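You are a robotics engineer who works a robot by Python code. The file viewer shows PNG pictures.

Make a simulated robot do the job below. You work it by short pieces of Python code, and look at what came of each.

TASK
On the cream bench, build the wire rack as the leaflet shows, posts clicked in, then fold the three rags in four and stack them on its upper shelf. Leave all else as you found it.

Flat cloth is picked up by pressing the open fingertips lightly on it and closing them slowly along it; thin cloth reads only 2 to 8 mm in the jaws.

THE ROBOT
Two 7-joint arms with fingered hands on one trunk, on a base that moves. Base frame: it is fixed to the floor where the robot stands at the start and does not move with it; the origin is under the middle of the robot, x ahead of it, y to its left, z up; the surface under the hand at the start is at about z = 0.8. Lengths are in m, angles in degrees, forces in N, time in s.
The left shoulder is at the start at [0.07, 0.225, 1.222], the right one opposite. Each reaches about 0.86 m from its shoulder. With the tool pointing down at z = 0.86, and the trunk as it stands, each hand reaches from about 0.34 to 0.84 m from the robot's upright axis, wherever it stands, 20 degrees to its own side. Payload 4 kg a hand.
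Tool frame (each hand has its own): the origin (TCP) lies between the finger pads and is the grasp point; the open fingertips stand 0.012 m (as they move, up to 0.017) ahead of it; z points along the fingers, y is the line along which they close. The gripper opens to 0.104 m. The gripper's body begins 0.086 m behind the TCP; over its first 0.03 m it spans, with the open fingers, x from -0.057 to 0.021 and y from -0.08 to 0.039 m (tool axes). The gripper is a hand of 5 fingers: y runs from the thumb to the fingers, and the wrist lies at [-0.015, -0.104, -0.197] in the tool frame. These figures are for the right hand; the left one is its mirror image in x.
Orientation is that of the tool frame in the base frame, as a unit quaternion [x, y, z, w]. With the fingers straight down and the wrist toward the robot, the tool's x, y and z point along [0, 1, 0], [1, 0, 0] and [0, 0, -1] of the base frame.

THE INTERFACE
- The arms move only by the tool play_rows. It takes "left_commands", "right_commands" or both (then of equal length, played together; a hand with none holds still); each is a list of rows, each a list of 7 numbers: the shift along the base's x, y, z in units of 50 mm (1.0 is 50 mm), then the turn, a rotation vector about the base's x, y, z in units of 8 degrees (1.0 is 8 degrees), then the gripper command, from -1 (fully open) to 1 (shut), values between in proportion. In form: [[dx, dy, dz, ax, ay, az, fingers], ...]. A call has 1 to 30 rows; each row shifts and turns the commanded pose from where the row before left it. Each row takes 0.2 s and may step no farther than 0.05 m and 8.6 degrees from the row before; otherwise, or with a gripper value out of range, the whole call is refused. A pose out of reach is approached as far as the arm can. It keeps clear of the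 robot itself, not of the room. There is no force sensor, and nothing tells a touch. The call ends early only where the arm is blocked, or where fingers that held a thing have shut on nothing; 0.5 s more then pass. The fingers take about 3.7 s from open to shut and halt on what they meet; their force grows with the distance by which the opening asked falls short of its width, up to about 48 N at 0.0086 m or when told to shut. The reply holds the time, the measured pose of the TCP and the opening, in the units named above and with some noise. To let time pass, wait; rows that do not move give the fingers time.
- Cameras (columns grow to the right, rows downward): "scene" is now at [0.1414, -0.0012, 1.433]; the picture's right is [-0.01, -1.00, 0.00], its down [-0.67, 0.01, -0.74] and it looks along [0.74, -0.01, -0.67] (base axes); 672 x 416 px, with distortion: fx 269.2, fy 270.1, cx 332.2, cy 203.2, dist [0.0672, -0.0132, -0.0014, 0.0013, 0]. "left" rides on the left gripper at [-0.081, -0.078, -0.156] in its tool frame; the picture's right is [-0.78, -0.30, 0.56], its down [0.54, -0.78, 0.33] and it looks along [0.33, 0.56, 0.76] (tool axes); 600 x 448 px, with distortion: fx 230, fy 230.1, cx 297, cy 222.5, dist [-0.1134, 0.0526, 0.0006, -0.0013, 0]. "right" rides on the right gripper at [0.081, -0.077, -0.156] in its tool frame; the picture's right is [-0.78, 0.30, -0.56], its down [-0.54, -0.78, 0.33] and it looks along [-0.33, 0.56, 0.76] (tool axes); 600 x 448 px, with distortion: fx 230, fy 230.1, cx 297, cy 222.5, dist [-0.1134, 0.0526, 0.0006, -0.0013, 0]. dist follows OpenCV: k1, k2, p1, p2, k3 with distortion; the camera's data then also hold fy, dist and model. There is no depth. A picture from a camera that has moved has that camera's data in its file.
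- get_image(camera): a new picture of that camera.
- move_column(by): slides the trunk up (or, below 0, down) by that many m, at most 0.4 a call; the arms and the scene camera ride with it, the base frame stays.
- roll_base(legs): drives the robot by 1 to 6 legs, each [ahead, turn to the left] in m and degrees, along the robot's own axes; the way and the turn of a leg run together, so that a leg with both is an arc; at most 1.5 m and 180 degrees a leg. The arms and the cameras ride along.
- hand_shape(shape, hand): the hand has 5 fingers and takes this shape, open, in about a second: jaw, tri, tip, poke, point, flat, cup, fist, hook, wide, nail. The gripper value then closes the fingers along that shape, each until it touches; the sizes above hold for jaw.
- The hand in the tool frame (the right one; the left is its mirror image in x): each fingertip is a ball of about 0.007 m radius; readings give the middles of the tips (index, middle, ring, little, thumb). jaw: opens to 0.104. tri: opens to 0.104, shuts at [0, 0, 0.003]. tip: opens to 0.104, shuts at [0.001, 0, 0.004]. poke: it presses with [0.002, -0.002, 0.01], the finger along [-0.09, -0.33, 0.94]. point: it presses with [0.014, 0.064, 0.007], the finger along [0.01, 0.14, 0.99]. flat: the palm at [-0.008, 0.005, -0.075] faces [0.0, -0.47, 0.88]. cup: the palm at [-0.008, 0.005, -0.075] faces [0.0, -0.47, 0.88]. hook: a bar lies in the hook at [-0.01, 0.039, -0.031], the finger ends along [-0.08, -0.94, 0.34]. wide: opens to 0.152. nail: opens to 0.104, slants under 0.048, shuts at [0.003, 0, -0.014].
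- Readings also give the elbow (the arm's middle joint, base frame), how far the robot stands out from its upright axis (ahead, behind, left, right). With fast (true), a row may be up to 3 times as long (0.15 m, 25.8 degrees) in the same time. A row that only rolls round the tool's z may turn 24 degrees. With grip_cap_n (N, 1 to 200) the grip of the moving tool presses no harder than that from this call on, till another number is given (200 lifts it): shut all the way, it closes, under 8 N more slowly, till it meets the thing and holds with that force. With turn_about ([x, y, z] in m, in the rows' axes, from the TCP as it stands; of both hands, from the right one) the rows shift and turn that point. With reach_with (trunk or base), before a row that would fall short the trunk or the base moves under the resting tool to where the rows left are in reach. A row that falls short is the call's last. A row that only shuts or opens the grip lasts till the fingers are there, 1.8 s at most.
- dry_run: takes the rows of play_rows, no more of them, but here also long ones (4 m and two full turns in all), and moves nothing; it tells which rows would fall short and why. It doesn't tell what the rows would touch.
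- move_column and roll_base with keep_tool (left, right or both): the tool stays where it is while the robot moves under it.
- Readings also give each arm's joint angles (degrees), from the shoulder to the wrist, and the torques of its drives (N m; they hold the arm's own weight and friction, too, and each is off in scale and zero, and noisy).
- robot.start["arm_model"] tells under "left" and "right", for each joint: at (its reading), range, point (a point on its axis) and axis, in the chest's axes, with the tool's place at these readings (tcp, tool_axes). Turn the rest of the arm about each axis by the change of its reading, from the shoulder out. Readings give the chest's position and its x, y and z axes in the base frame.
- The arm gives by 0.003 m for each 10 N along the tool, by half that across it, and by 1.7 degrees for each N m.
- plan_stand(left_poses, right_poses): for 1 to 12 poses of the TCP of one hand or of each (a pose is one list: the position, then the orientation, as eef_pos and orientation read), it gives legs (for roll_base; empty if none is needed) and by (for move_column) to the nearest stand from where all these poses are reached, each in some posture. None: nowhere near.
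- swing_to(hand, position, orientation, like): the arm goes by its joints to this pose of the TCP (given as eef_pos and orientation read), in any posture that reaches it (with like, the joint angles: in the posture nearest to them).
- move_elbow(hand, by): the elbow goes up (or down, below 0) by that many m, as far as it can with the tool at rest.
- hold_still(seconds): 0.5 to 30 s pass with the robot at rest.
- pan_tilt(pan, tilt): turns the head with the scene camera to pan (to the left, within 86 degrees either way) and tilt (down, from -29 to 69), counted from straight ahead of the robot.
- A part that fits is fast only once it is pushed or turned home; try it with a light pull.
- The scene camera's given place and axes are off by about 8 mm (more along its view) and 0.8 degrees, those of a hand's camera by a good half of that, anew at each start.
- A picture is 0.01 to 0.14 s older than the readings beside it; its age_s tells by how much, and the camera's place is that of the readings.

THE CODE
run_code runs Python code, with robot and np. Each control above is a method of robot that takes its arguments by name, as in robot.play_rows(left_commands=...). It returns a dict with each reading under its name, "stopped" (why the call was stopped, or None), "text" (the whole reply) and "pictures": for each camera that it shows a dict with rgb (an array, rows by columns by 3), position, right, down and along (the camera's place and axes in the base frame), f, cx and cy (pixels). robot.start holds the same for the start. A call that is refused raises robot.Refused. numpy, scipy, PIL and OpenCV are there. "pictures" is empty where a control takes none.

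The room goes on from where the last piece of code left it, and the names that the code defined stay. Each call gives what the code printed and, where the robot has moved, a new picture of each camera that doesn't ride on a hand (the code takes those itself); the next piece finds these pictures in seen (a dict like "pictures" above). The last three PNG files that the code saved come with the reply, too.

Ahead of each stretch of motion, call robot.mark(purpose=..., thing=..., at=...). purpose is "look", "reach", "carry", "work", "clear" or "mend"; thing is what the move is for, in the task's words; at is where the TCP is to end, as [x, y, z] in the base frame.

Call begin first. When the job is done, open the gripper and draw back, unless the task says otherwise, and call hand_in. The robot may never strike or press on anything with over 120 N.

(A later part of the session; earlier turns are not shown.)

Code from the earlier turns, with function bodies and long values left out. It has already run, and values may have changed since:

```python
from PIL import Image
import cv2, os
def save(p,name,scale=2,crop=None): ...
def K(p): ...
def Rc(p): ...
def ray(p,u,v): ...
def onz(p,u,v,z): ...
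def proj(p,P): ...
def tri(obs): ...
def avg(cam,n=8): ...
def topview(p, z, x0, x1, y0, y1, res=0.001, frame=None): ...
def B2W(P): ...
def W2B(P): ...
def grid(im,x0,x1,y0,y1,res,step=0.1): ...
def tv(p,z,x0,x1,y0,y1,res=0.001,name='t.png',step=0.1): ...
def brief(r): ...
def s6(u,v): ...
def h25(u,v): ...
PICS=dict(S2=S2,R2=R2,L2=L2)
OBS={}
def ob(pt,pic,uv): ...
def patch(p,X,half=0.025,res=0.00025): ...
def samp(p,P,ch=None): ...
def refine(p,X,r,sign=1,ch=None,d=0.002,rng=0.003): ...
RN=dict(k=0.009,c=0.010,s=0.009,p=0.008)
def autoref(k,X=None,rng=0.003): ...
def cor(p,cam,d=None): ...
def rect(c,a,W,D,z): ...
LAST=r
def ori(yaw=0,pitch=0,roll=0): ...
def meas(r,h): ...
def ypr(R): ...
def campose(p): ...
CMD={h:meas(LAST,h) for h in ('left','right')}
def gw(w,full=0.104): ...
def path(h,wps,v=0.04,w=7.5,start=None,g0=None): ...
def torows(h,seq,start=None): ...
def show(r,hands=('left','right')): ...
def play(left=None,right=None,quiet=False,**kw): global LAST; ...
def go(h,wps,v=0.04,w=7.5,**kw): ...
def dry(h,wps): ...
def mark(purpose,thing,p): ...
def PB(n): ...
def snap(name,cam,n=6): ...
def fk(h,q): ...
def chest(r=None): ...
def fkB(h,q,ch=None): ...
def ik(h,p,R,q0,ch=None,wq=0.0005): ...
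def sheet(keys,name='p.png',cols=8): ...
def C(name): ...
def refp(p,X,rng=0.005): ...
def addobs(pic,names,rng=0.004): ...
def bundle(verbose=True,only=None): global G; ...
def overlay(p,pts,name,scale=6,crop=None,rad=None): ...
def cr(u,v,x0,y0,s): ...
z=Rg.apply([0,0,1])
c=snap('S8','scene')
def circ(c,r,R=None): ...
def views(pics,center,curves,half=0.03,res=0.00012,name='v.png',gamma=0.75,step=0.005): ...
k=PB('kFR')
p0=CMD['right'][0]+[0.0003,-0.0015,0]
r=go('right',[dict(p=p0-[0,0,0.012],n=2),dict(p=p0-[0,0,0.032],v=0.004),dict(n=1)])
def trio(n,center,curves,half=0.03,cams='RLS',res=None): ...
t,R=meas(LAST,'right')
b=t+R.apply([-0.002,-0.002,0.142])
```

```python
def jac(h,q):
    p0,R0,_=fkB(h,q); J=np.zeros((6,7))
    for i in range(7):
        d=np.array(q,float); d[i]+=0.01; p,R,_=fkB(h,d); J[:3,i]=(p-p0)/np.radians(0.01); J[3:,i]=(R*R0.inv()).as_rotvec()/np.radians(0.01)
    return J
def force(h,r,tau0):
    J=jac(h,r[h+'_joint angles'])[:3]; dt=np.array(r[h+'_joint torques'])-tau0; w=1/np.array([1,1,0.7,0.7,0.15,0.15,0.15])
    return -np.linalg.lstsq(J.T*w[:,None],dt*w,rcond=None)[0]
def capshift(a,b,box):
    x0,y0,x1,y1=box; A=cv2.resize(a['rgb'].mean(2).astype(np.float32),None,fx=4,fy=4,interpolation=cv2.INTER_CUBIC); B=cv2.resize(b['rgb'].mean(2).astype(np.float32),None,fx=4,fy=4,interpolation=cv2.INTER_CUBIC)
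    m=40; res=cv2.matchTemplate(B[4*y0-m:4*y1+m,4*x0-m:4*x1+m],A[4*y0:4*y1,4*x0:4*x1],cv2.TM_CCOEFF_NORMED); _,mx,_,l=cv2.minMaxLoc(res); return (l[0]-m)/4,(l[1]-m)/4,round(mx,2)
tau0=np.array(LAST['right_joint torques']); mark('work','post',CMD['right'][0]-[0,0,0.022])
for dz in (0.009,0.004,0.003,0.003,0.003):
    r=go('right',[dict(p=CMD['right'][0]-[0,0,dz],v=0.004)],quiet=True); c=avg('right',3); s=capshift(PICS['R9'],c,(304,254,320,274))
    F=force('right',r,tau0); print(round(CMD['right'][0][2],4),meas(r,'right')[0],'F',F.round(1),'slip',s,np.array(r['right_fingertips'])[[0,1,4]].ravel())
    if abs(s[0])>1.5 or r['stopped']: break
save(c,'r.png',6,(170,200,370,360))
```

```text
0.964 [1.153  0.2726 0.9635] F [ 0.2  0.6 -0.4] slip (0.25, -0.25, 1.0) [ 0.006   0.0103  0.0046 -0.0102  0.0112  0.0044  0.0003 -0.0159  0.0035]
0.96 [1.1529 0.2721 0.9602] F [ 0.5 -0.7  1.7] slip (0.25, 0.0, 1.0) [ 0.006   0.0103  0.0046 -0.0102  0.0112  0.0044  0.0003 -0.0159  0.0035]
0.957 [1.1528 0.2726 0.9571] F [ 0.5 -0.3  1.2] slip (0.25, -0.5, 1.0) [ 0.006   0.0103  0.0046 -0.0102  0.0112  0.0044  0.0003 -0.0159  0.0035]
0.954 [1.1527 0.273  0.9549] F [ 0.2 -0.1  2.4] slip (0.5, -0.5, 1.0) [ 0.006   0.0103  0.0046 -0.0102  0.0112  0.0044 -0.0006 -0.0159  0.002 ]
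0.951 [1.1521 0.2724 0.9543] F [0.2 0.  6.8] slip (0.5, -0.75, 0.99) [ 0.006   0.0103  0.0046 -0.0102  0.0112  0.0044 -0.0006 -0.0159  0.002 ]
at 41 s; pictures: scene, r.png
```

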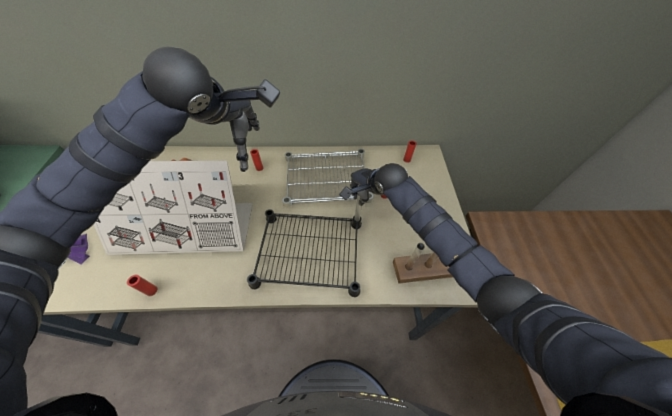

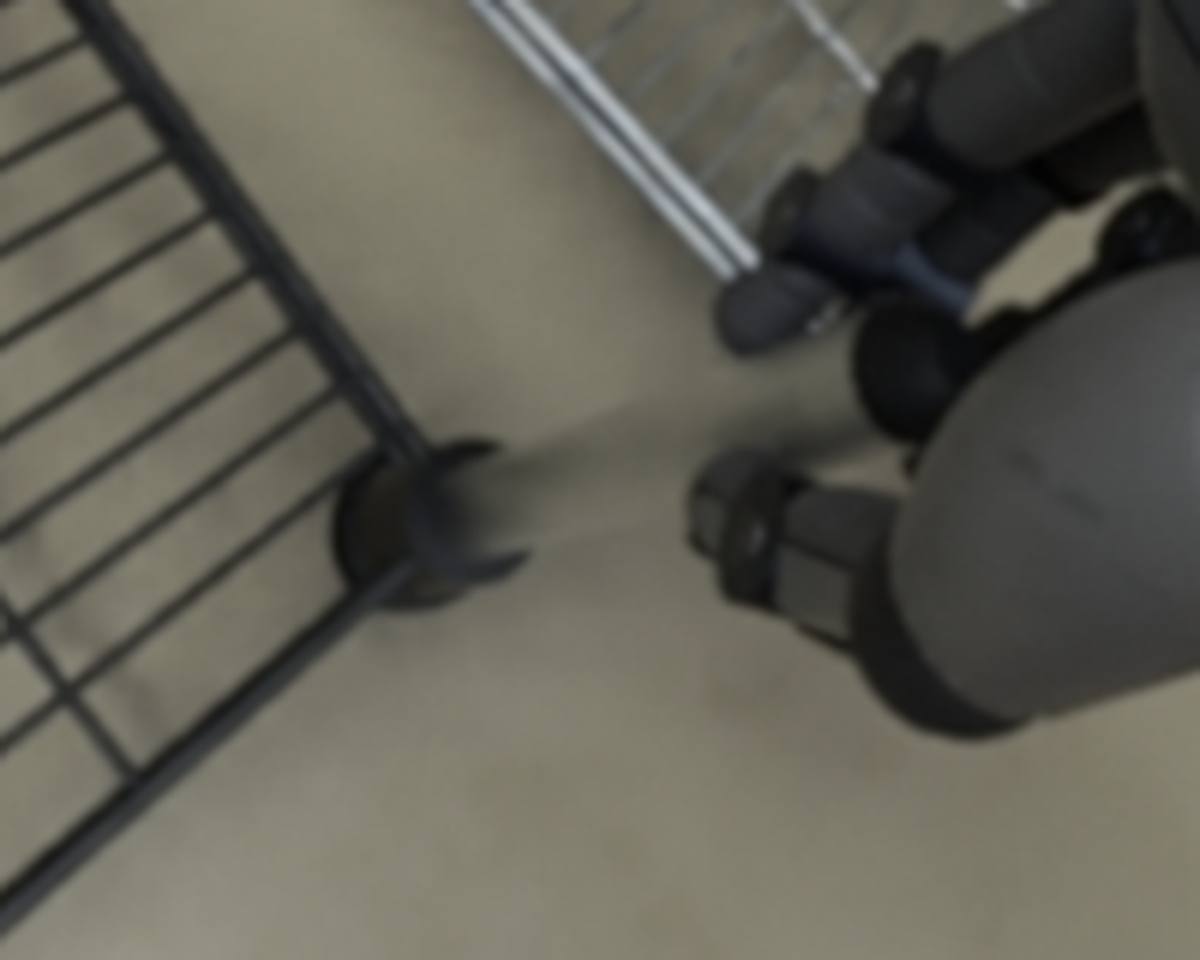

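```python
def tips(r,h): return (np.array(r[h+'_fingertips'])[[0,1,4]]*1e3).round(1).tolist()
for i in range(7):
    r=go('right',[dict(p=CMD['right'][0]-[0,0,0.002],v=0.004)],quiet=True,grip_cap_n=18); c=avg('right',3); s=capshift(PICS['R9'],c,(304,254,320,274))
    F=force('right',r,tau0); print(round(CMD['right'][0][2],4),meas(r,'right')[0],'F',F.round(1),'slip',s,tips(r,'right'))
    if abs(s[0])>3 or abs(s[1])>3 or r['stopped']: break
save(c,'r.png',6,(170,200,370,360))
```

```text
0.949 [1.1515 0.2726 0.9539] F [-0.6  1.9  8.9] slip (1.75, -1.75, 1.0) [[6.0, 10.3, 4.6], [-11.8, 11.0, 3.8], [-0.6, -15.5, 2.2]]
0.947 [1.1512 0.2733 0.9537] F [ 0.3 -0.3 14.2] slip (2.0, -2.0, 0.99) [[6.0, 10.3, 4.6], [-10.3, 11.4, 3.7], [-0.6, -15.5, 2.2]]
0.945 [1.1507 0.2737 0.9533] F [ 0.2 -0.1 17.5] slip (2.0, -2.5, 1.0) [[6.0, 10.3, 4.6], [-10.3, 11.4, 3.7], [-0.6, -15.5, 2.2]]
0.943 [1.1505 0.2741 0.9529] F [ 0.1  0.6 19. ] slip (2.5, -2.75, 0.99) [[5.8, 9.0, 4.2], [-10.3, 11.4, 3.7], [-0.6, -15.5, 2.2]]
0.941 [1.1507 0.2723 0.9506] F [ 0.5 -1.5 18.2] slip (3.75, -0.5, 0.98) [[5.9, 8.0, 4.4], [-11.3, 9.9, 3.1], [1.6, -15.8, 2.9]]
at 44 s; pictures: scene, r.png
```

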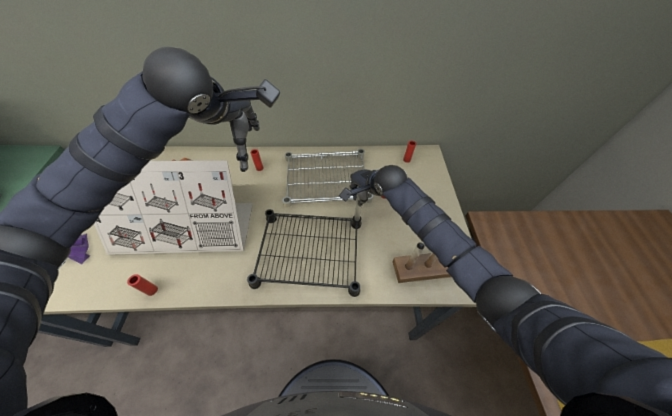

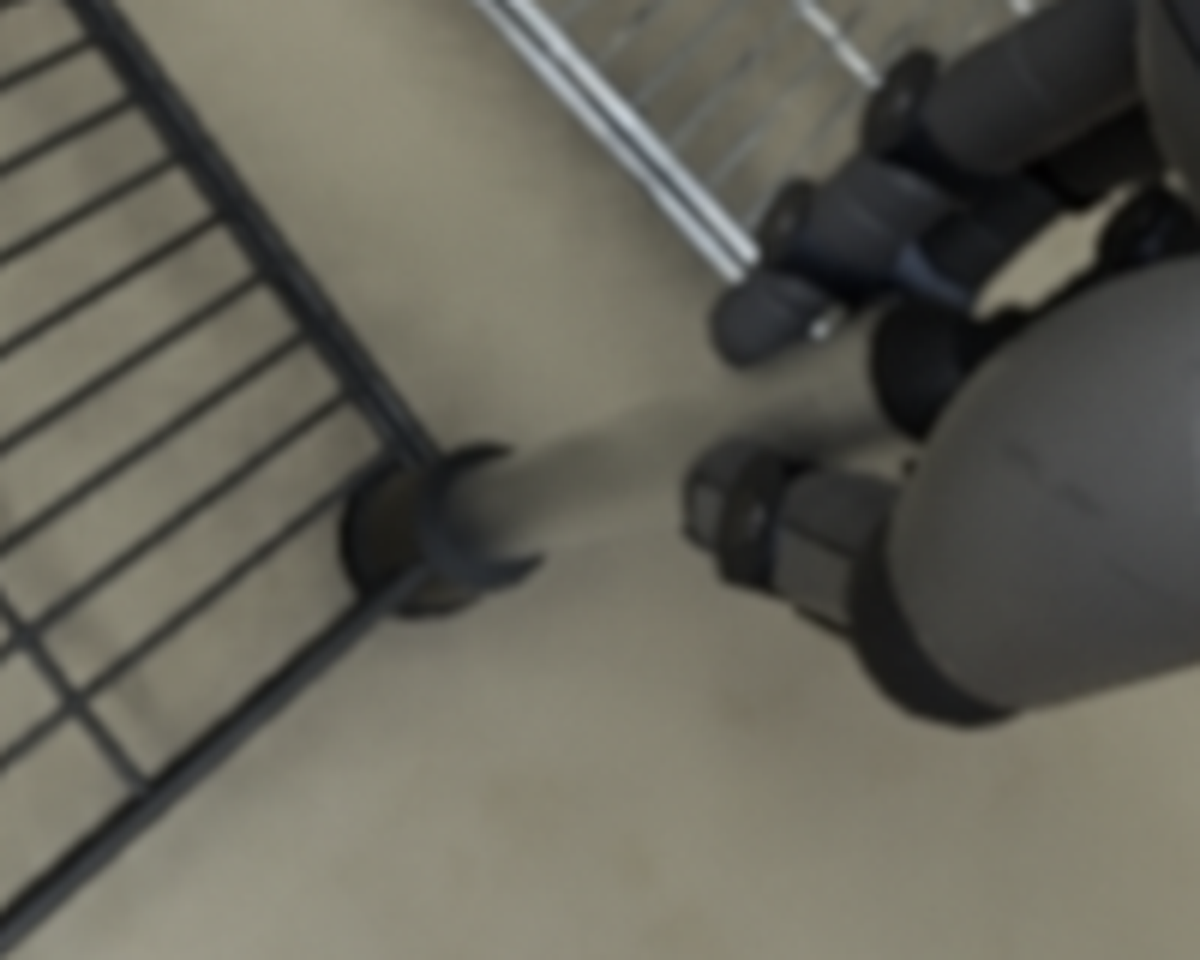

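```python
snap('L10','left'); snap('S10','scene'); snap('R10','right')
p0=CMD['right'][0]
for zz in (0.951,0.956,0.961):
    r=go('right',[dict(p=[p0[0],p0[1],zz],v=0.005)],quiet=True,grip_cap_n=12); c=avg('right',3); s=capshift(PICS['R10'],c,(312,254,322,270)); s2=capshift(PICS['R10'],c,(222,270,262,305))
    F=force('right',r,tau0); print(round(CMD['right'][0][2],4),meas(r,'right')[0],'F',F.round(1),'slip',s,'socket',s2,tips(r,'right'))
trio(11,k,[(circ(k,0.0095),(0,255,0)),(circ(k,0.0145),(0,255,0))])
a=np.hstack([PICS[n]['rgb'][130:250,450:550] for n in ('L9','L10','L11')]); save(a,'l.png',5); save(C('R11'),'r.png',6,(170,200,370,360))
```

```text
0.951 [1.1514 0.2714 0.9519] F [-2.1 -0.5  3.2] slip (-1.25, 0.25, 0.99) socket (0.25, -1.75, 0.99) [[7.2, 8.9, 4.2], [-11.7, 10.0, 4.0], [1.6, -15.8, 2.9]]
0.956 [1.1526 0.2725 0.9535] F [-1.5  0.4 -7.2] slip (-2.0, 0.75, 1.0) socket (0.5, -1.75, 0.99) [[7.2, 8.9, 4.2], [-11.7, 10.0, 4.0], [1.6, -15.8, 2.9]]
0.961 [1.1527 0.2726 0.9593] F [-1.8  1.3 -7.9] slip (-2.25, 0.25, 1.0) socket (1.5, -0.25, 0.99) [[7.2, 8.9, 4.2], [-11.7, 10.0, 4.0], [1.6, -15.8, 2.9]]
at 46 s; pictures: scene, v.png, l.png, r.png
```

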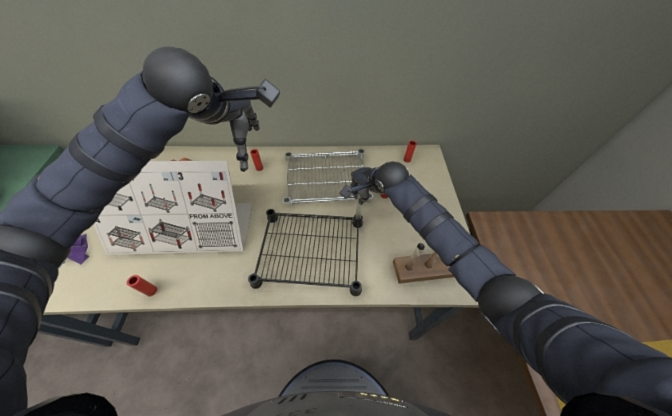

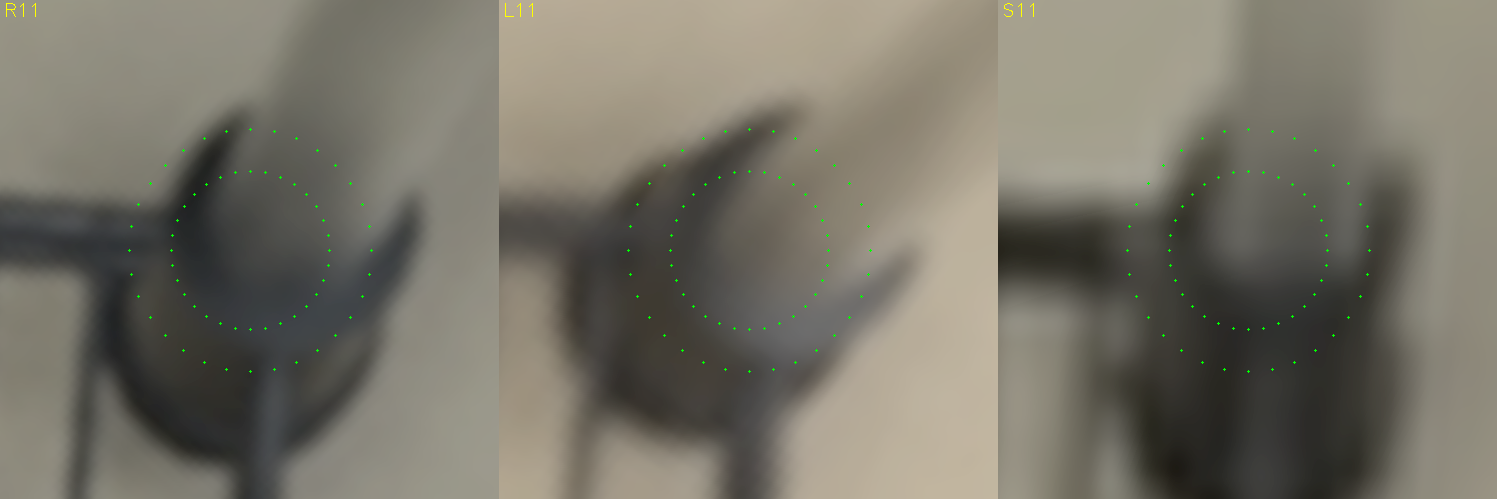

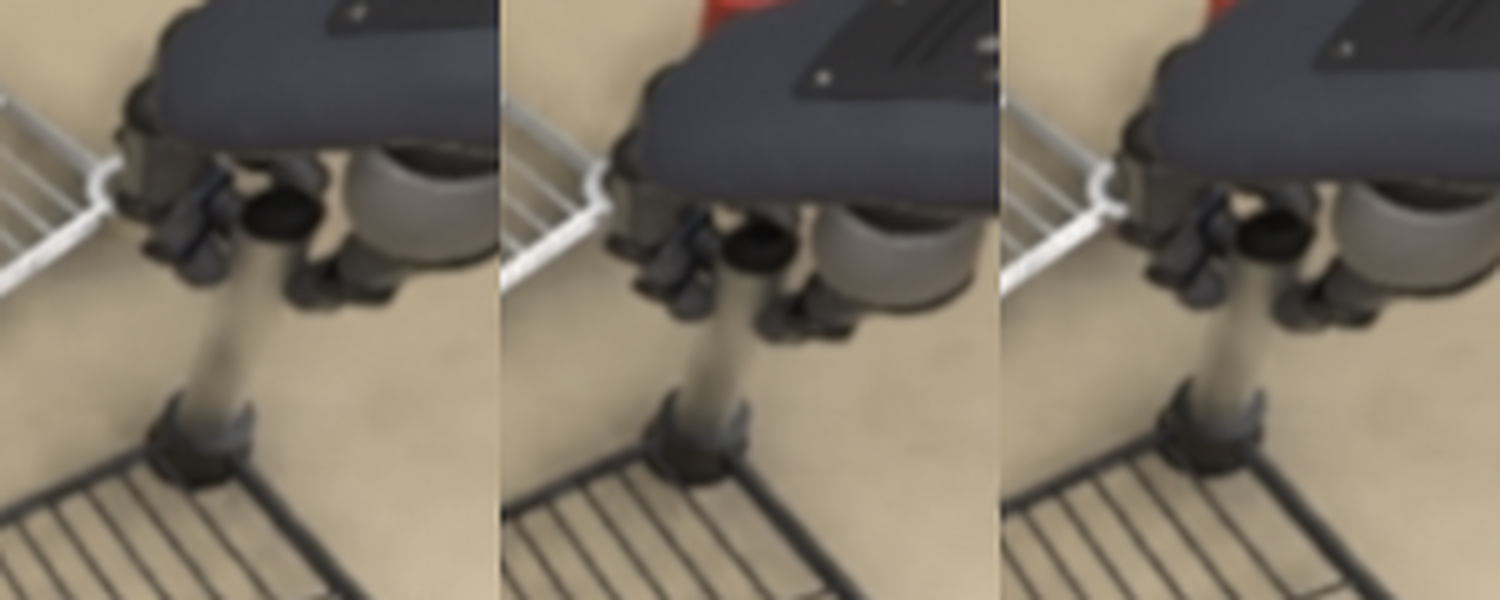

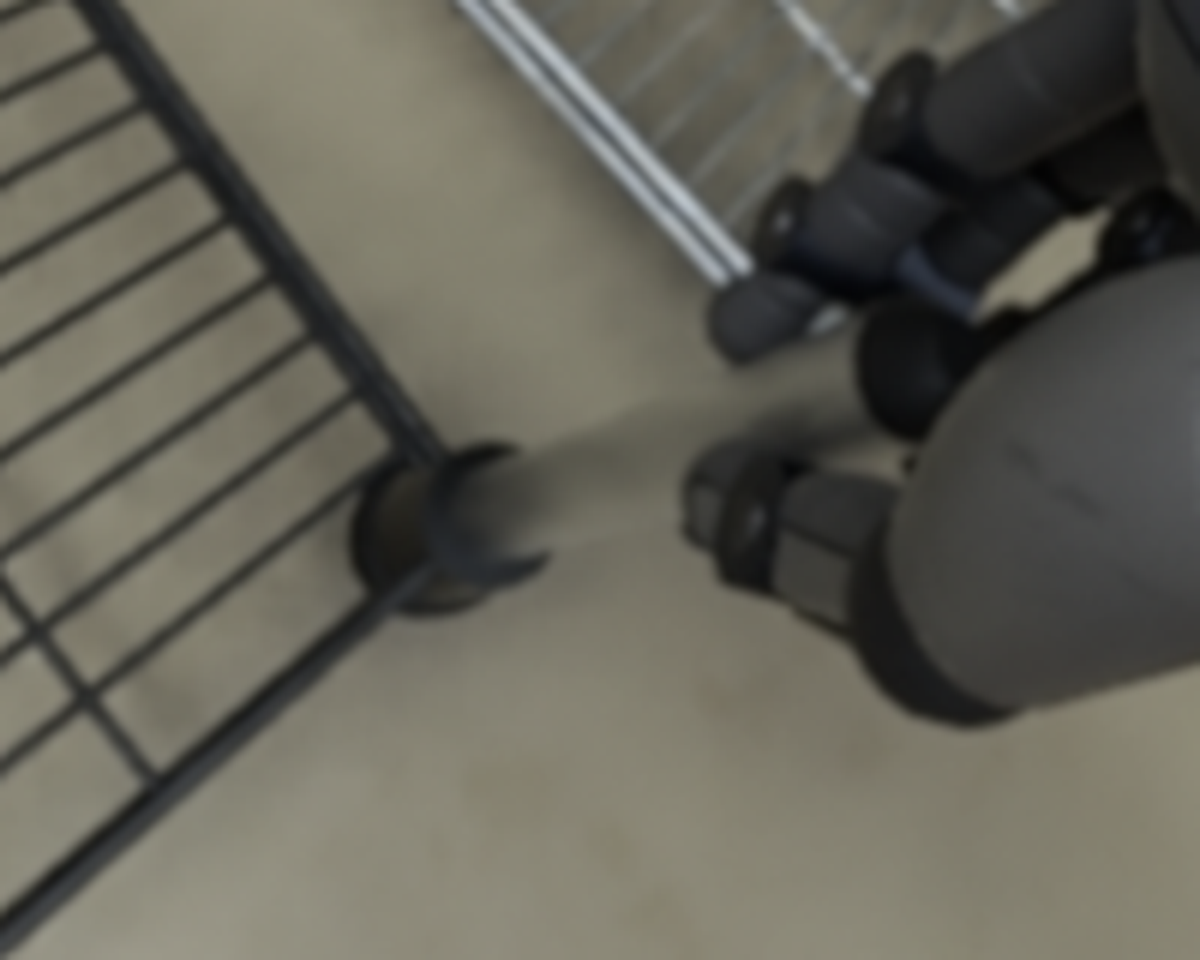

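```python
mark('work','post',[1.15,0.30,0.92])
r=go('right',[dict(p=[1.1531,0.2724,0.952],v=0.005),dict(g=-1,n=1),dict(n=1)],grip_cap_n=7)
for c_,n in (('right','R12'),('left','L12'),('scene','S12')): snap(n,c_)
print(tips(r,'right'))
views(['R12','L12','S12'],k,[(circ(k,0.0095),(0,255,0)),(circ(k,0.0145),(0,255,0))],name='v.png')
T=k+[0,0,0.143]
views(['R12','L12','S12'],T,[(circ(T,0.0045),(0,255,0)),(circ(T-[0,0,0.007],0.009),(0,255,0))],name='w.png',gamma=0.5)
```

```text
t 48.8 stopped None
  right p [1.1531 0.2724 0.9518] err mm [-0.   0.  -0.2] ypr [20.1  0.   0. ] w 0.0958 q [30.9, 12.4, -38.3, 74.1, 19.8, -56.5, 13.2]
[[5.9, 59.0, 2.9], [-10.6, 58.5, 4.7], [0.0, -59.6, 1.0]]
at 52 s; pictures: scene, v.png, w.png
```

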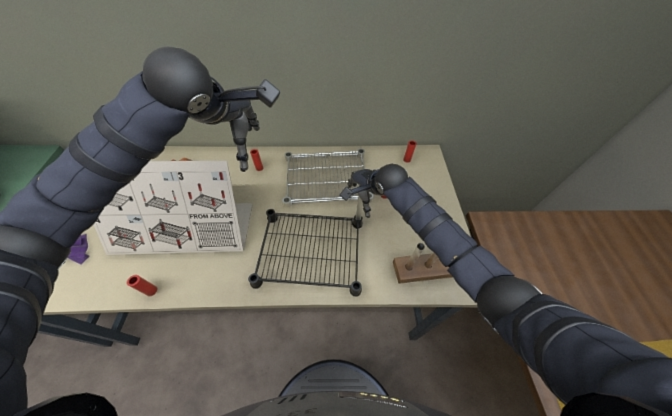

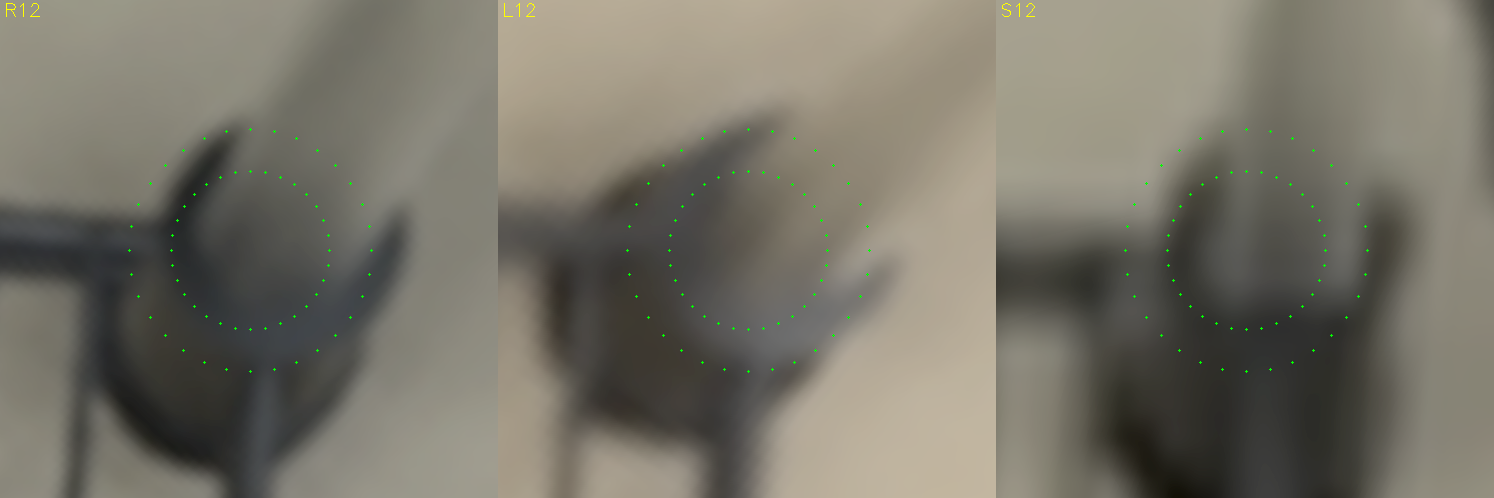

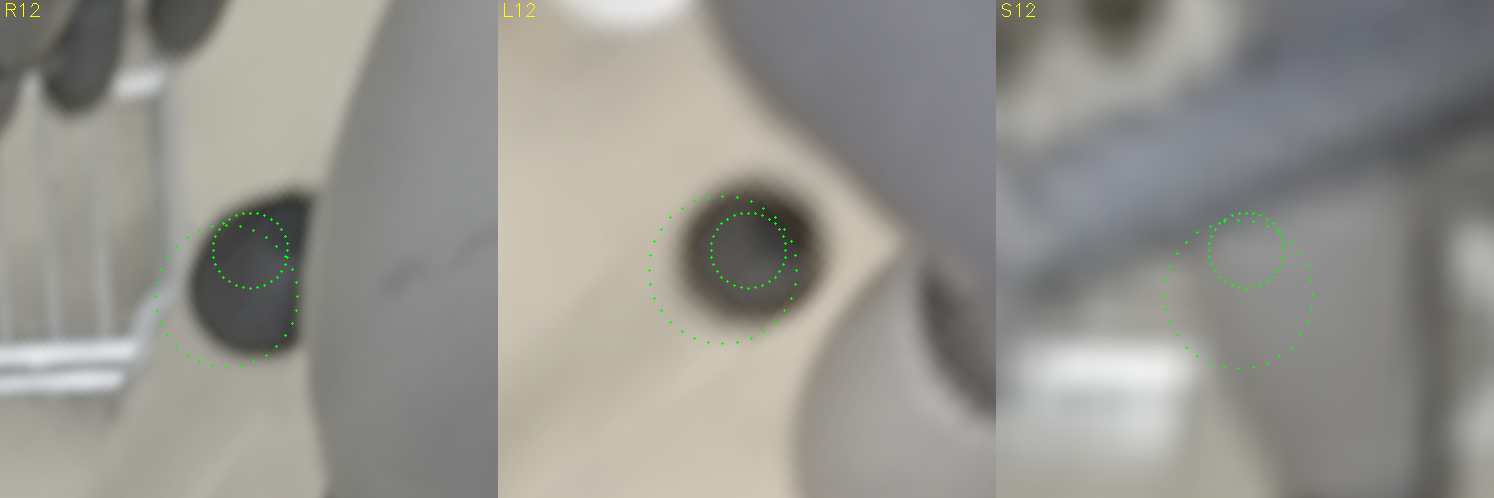

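```python
T=np.array([1.1577,0.2733,0.987]); Rp=ori(20,22); PP=np.array([-0.012,0.005,-0.075])
def palm(T,R,h='right',up=0): return T+[0,0,up]-R.apply(PP*([1,1,1] if h=='right' else [-1,1,1]))
print(palm(T,Rp)); mark('work','post',palm(T,Rp))
r=go('right',[dict(p=palm(T,Rp,up=0.012),R=Rp,n=4),dict(p=palm(T,Rp,up=0.008),n=1)])
tau0=np.array(r['right_joint torques'])
def press(h,step=0.004,n=10,fmax=48,dmax=0.02,verbose=True):
    log=[]
    for i in range(n):
        c0=CMD[h][0]-[0,0,step]; r=go(h,[dict(p=c0,v=0.01)],quiet=True); p,R=meas(r,h); F=force(h,r,tau0)
        if verbose: print(round(c0[2],4),p,'defl mm',((p-c0)*1e3).round(1),'F',F.round(1),ypr(R).round(1))
        log.append((c0[2],p[2],F[2]))
        if r['stopped'] or F[2]>fmax or p[2]-c0[2]>dmax: break
    return log
log=press('right',0.004,5,dmax=0.006)
snap('L13','left'); save(C('L13'),'l.png',6,(400,110,600,290)); save(snap('R13','right'),'r.png',4,(170,150,450,380))
```

```text
[1.1384 0.2912 0.9156]
t 53.1 stopped None
  right p [1.1376 0.2914 0.9236] err mm [-0.8  0.1  0. ] ypr [20.4 21.7 -0.2] w 0.0958 q [21.3, 10.4, -34.8, 70.2, 5.4, -25.4, 17.2]
0.9196 [1.1375 0.2916 0.9196] defl mm [-0.9  0.3  0. ] F [ 1.8 -4.6  2.7] [20.4 21.7 -0.2]
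0.9156 [1.1374 0.2905 0.9153] defl mm [-1.  -0.7 -0.3] F [ 1.7 -3.8  2.7] [20.3 21.6 -0.3]
0.9116 [1.1377 0.2909 0.9125] defl mm [-0.7 -0.3  0.9] F [ 2.5 -6.2  6.2] [20.3 21.7 -0.2]
0.9076 [1.1375 0.2914 0.9107] defl mm [-0.9  0.2  3.1] F [ 1.7 -4.   9.4] [20.3 21.8 -0.3]
0.9036 [1.1369 0.2933 0.9079] defl mm [-1.5  2.   4.3] F [ 0.7  0.3 11.1] [20.4 21.6 -0.3]
at 58 s; pictures: scene, l.png, r.png
```

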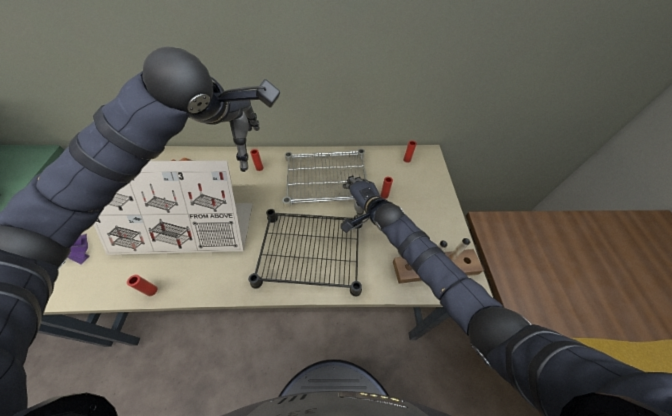

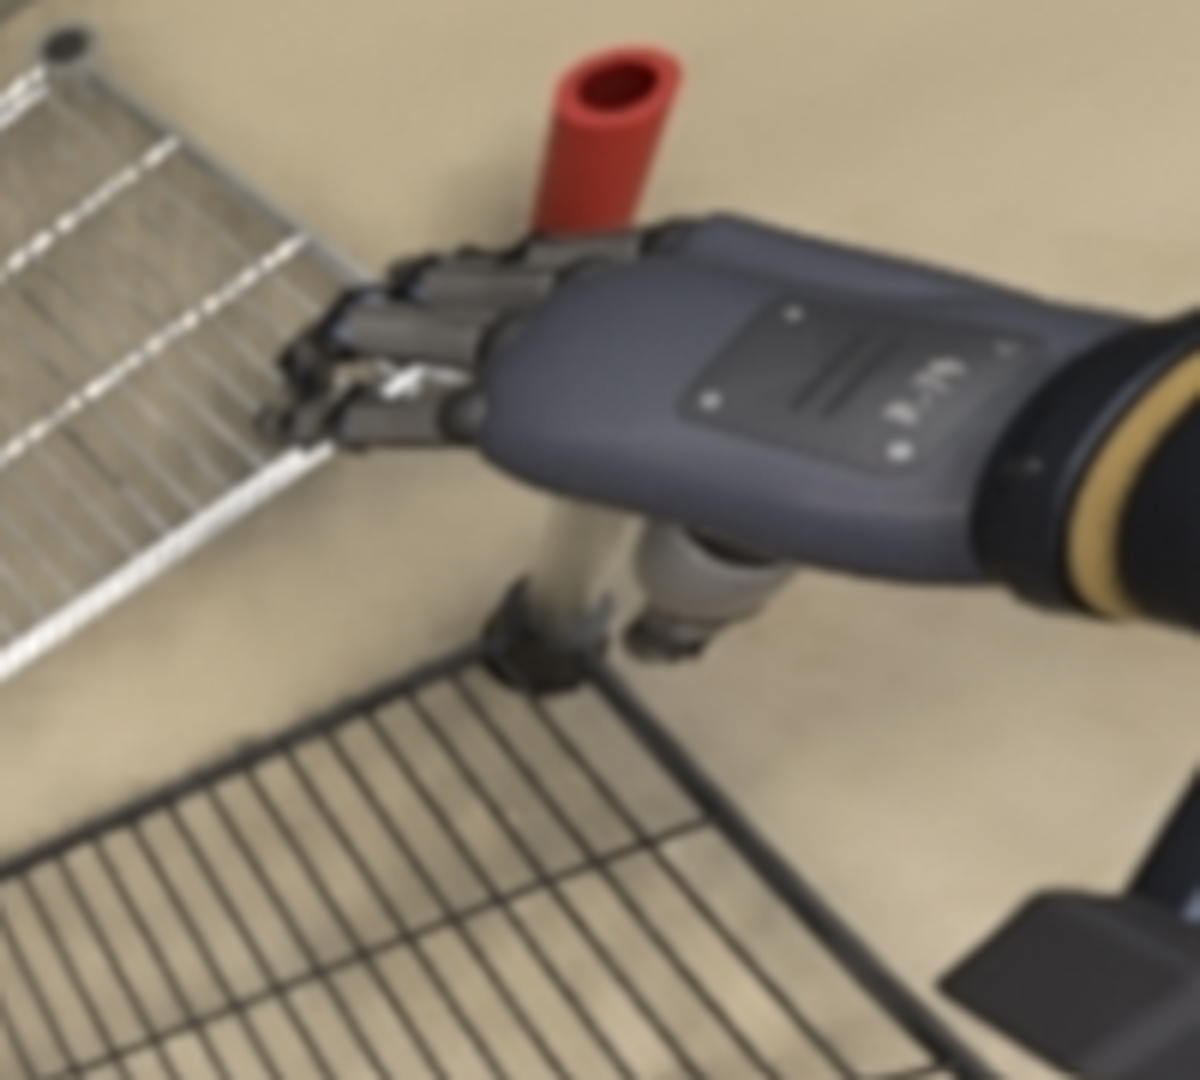

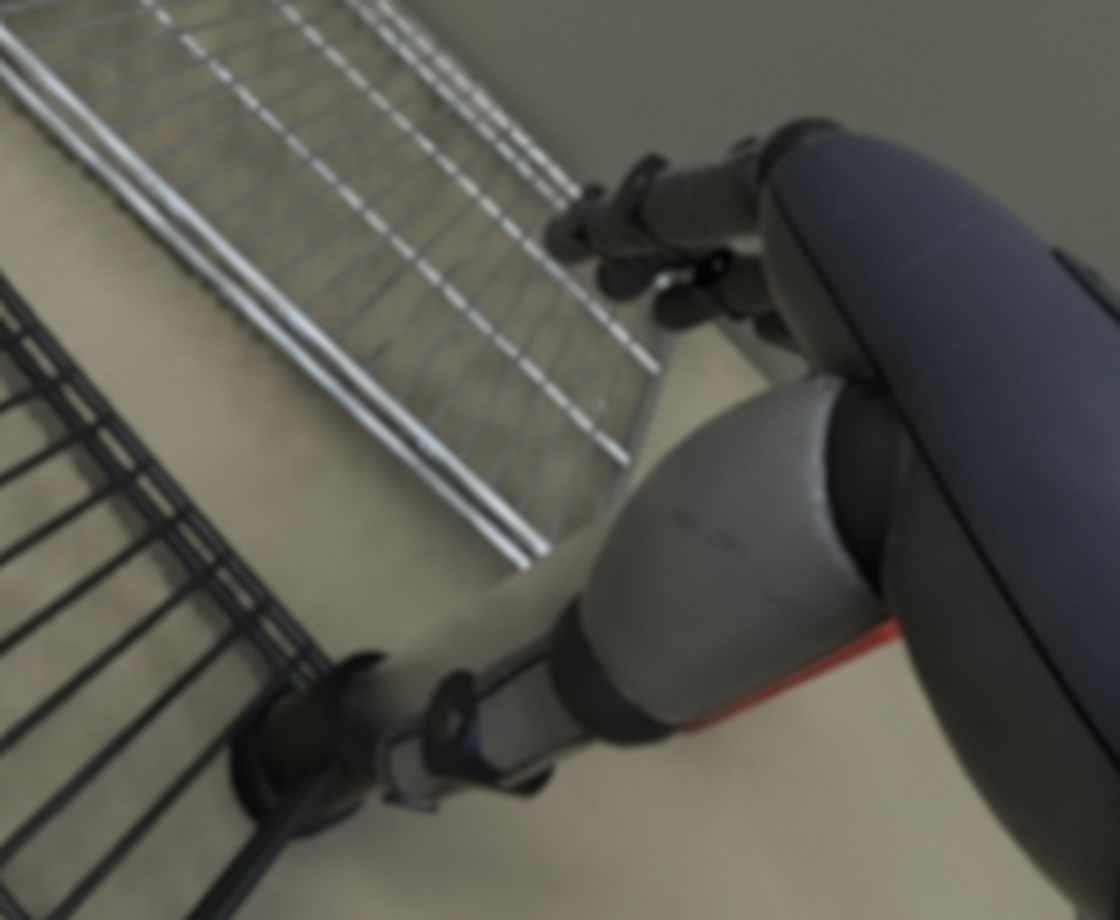

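```python
log=press('right',0.003,8,fmax=45,dmax=0.0165)
snap('L14','left'); save(np.hstack([PICS[n]['rgb'][130:250,450:550] for n in ('L12','L13','L14')]),'l.png',5); save(snap('R14','right'),'r.png',4,(170,150,450,380))
```

```text
0.9006 [1.1366 0.2932 0.9074] defl mm [-1.8  2.   6.8] F [ 3.  -3.4 18.1] [20.4 21.5 -0.4]
0.8976 [1.1364 0.2935 0.9071] defl mm [-2.   2.3  9.5] F [ 3.7 -4.4 23.4] [20.5 21.7 -0.4]
0.8946 [1.1364 0.2937 0.9069] defl mm [-2.   2.5 12.3] F [ 4.1 -4.2 29.1] [20.5 21.7 -0.5]
0.8916 [1.1357 0.2941 0.9068] defl mm [-2.7  2.9 15.2] F [ 5.9 -7.7 36.4] [20.2 22.  -0.3]
0.8886 [1.1354 0.2943 0.9067] defl mm [-3.   3.1 18.1] F [ 5.5 -5.1 39.5] [20.2 22.2 -0.2]
at 66 s; pictures: scene, l.png, r.png
```

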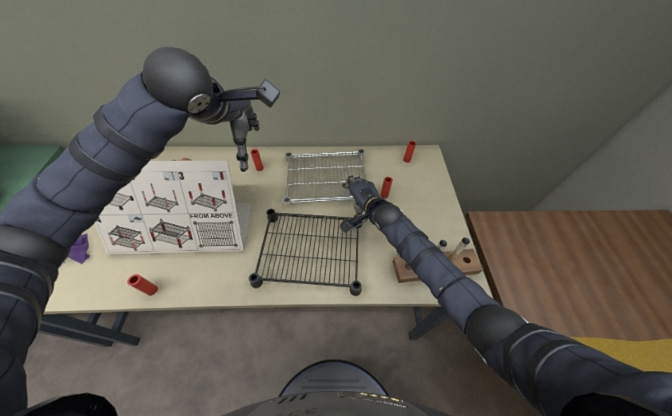

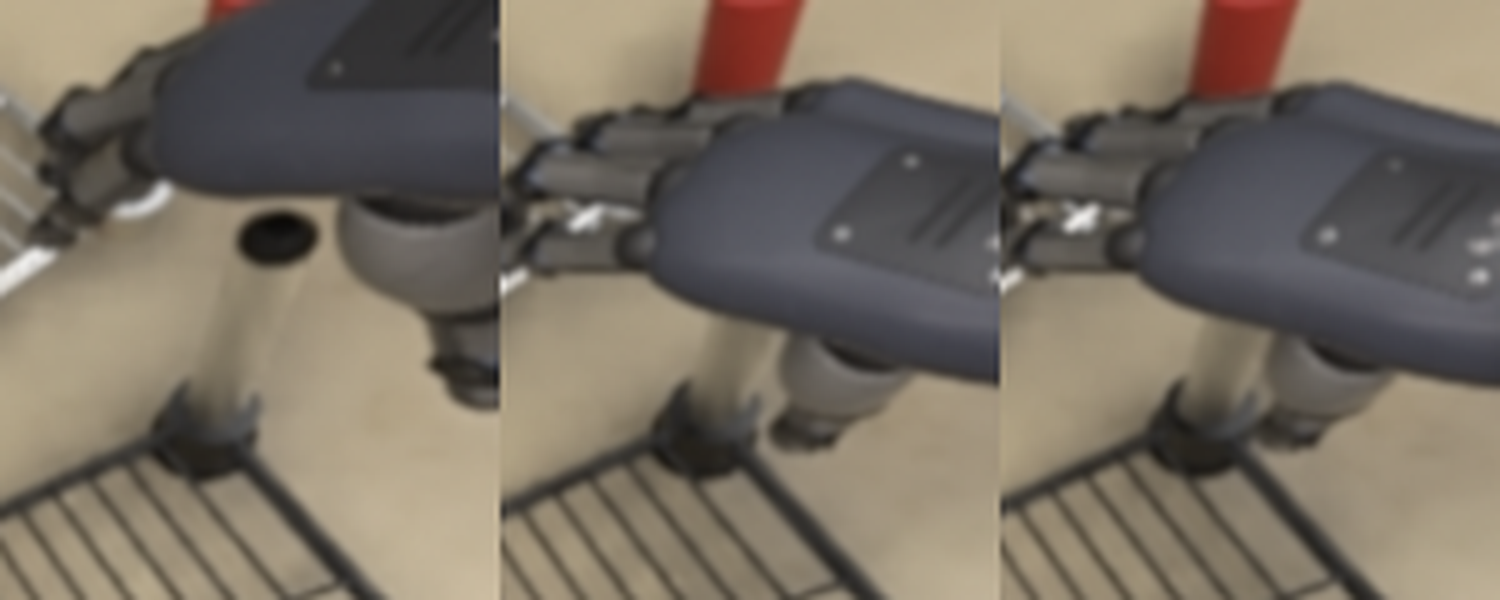

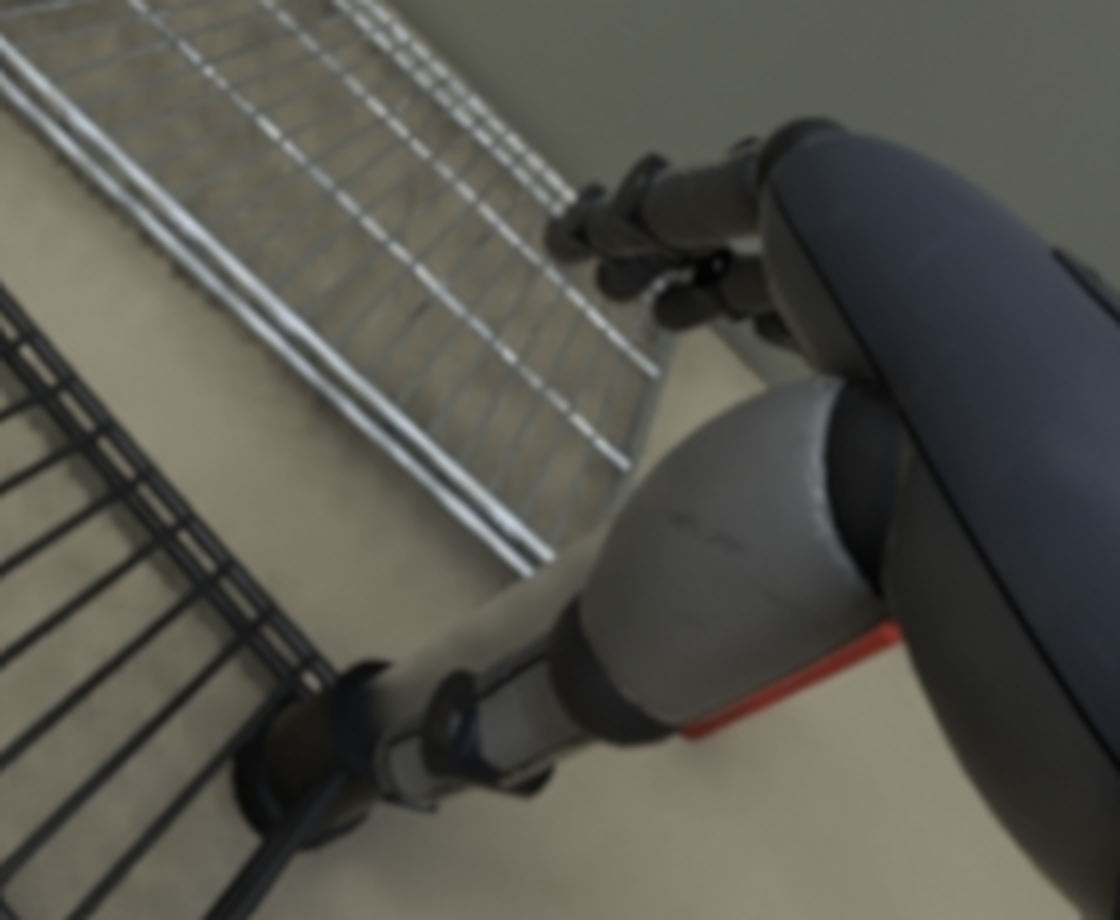

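```python
q3=PB('q3'); mark('reach','post',[q3[0],q3[1],0.948])
p0=CMD['right'][0]
r=go('right',[dict(p=p0+[0,0,0.03],n=2),dict(p=p0+[0.008,-0.006,0.125],R=ori(20,10),n=3),dict(p=[1.30,0.19,1.04],R=ori(15,3),g=gw(0.07)),dict(p=[q3[0],q3[1],1.015],R=ori(10),g=gw(0.05),n=4),dict(n=1)])
snap('L15','left'); snap('R15','right'); snap('S15','scene')
print(capshift(PICS['L12'],PICS['L15'],(497,171,514,186)), capshift(PICS['L12'],PICS['L15'],(478,212,502,228)), proj(C('L12'),B2W([T,T-[0,0,0.005]])))
views(['L12','L15','R15','S15'],T,[(circ(T,0.0045),(0,255,0)),(circ(T-[0,0,0.007],0.009),(0,255,0))],name='w.png',gamma=0.5,half=0.02,res=0.0001)
save(C('R15'),'r.png',2.5)
```

```text
t 69.5 stopped None
  right p [1.4182 0.1159 1.0158] err mm [-0.8  0.4  0.8] ypr [10.4  0.1  0.1] w 0.0502 q [-6.0, 55.1, -10.6, 112.7, 41.6, -53.3, 16.9]
(0.25, 0.25, 0.93) (0.25, 0.0, 0.99) [[506.0002 174.8473]
 [505.3528 176.5212]]
at 70 s; pictures: scene, w.png, r.png
```

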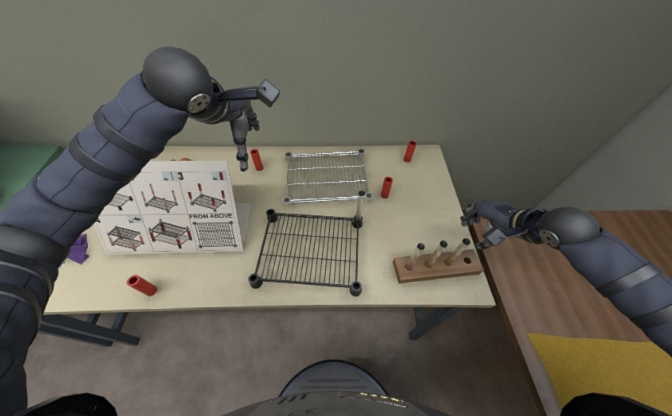

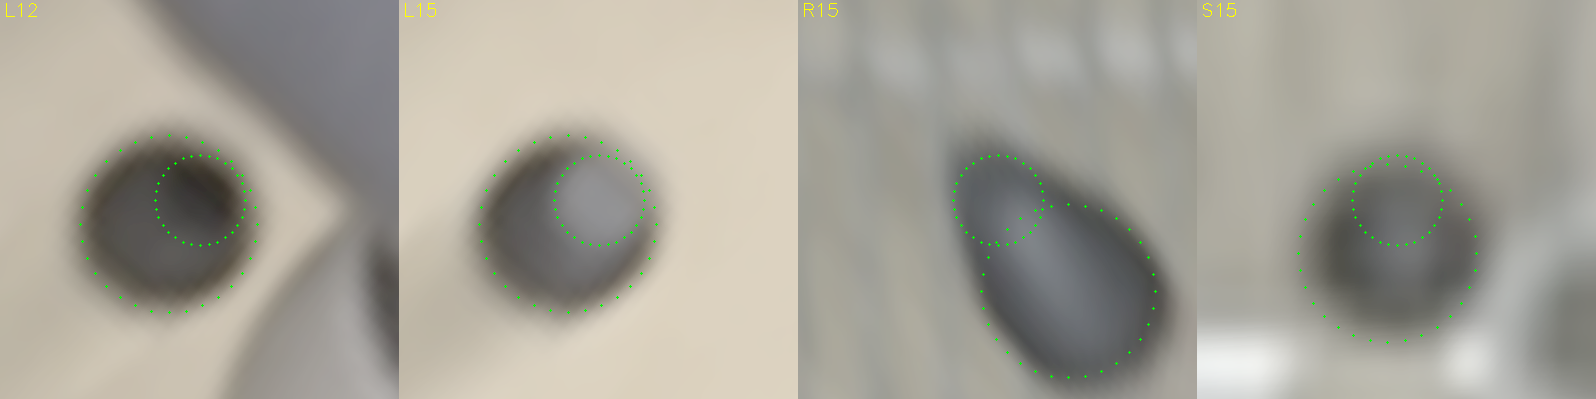

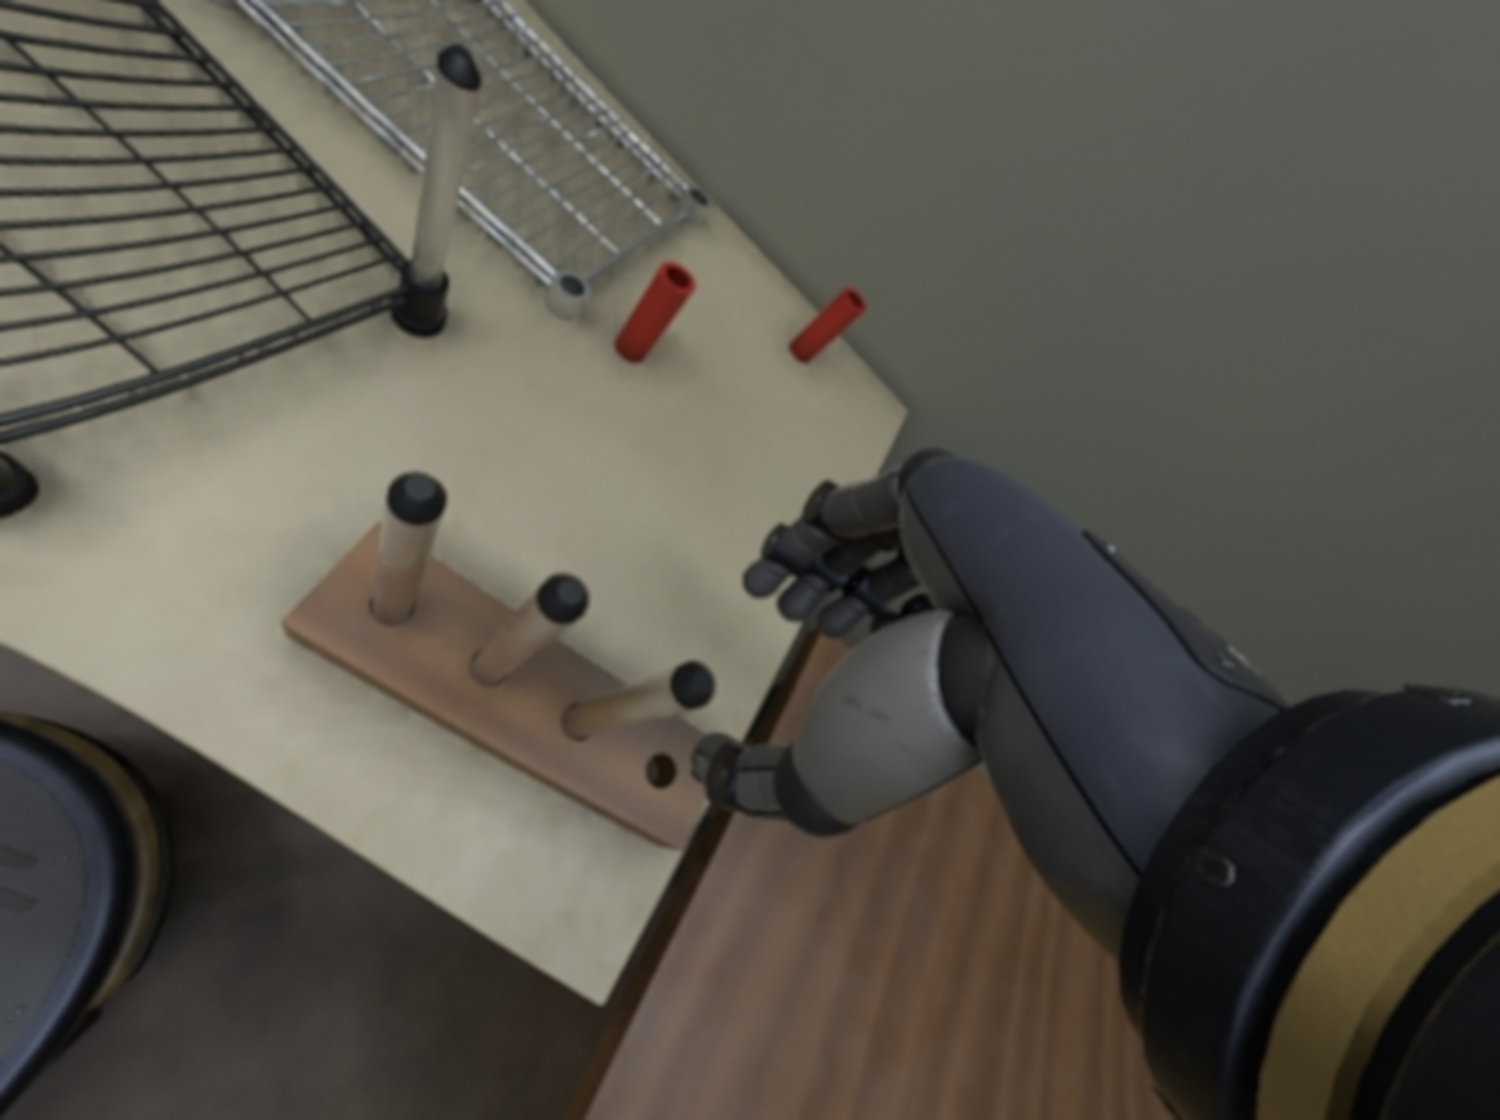

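```python
def find(pic,X,t,rng=0.004):
    p=C(pic); Xw=B2W(X)
    return W2B(refp(p,Xw,rng) if t=='p' else refine(p,Xw,RN[t],1,rng=rng))
for n in ('kFL','kNL','kNR'):
    for pic,old in (('S15','S2'),('L15','L2')):
        if (n,old) in OBS: print(n,pic,((find(pic,PB(n),'k',0.007)-find(old,PB(n),'k'))*1e3).round(1))
for n in ('q1','q2','q3'): print(n,PB(n),find('R15',PB(n),'p'))
q3=PB('q3'); Rg=ori(10); HOLD=np.array([-0.002,-0.001,0])
pg=np.array([q3[0],q3[1],0.948])-Rg.apply(HOLD)+[0.0004,0,0]
r=go('right',[dict(p=pg+[0,0,0.045],n=1),dict(p=pg,n=3),dict(n=1),dict(g=1,n=1),dict(n=2)],grip_cap_n=7); print(tips(r,'right'))
c=snap('R16','right');t,R=meas(LAST,'right'); overlay(c,list(t+R.apply(LAST['right_fingertips']))+[q3-[0,0,s] for s in (0,0.033,0.06,0.09,0.12,0.15)],'o.png',6,(220,190,370,330),0.007)
```

```text
kFL S15 [4.8 2.7 0. ]
kFL L15 [3.5 2.1 0. ]
kNL S15 [3.3 2.6 0. ]
kNL L15 [3.9 2.2 0. ]
kNR S15 [4.  2.1 0. ]
q1 [1.3    0.1017 0.9805] [1.2999 0.1025 0.9805]
q2 [1.36   0.1084 0.9805] [1.3594 0.1092 0.9805]
q3 [1.419  0.1155 0.9805] [1.418  0.1142 0.9805]
t 73.1 stopped None
  right p [1.4162 0.1158 0.9485] err mm [-1.  -0.4  0.5] ypr [9.9 0.  0.3] w 0.003 q [-5.8, 48.9, -15.2, 103.6, 36.6, -46.1, 13.7]
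[[4.6, -2.3, 3.6], [-12.9, 11.5, 4.9], [1.0, -14.4, 2.4]]
at 73 s; pictures: scene, o.png
```

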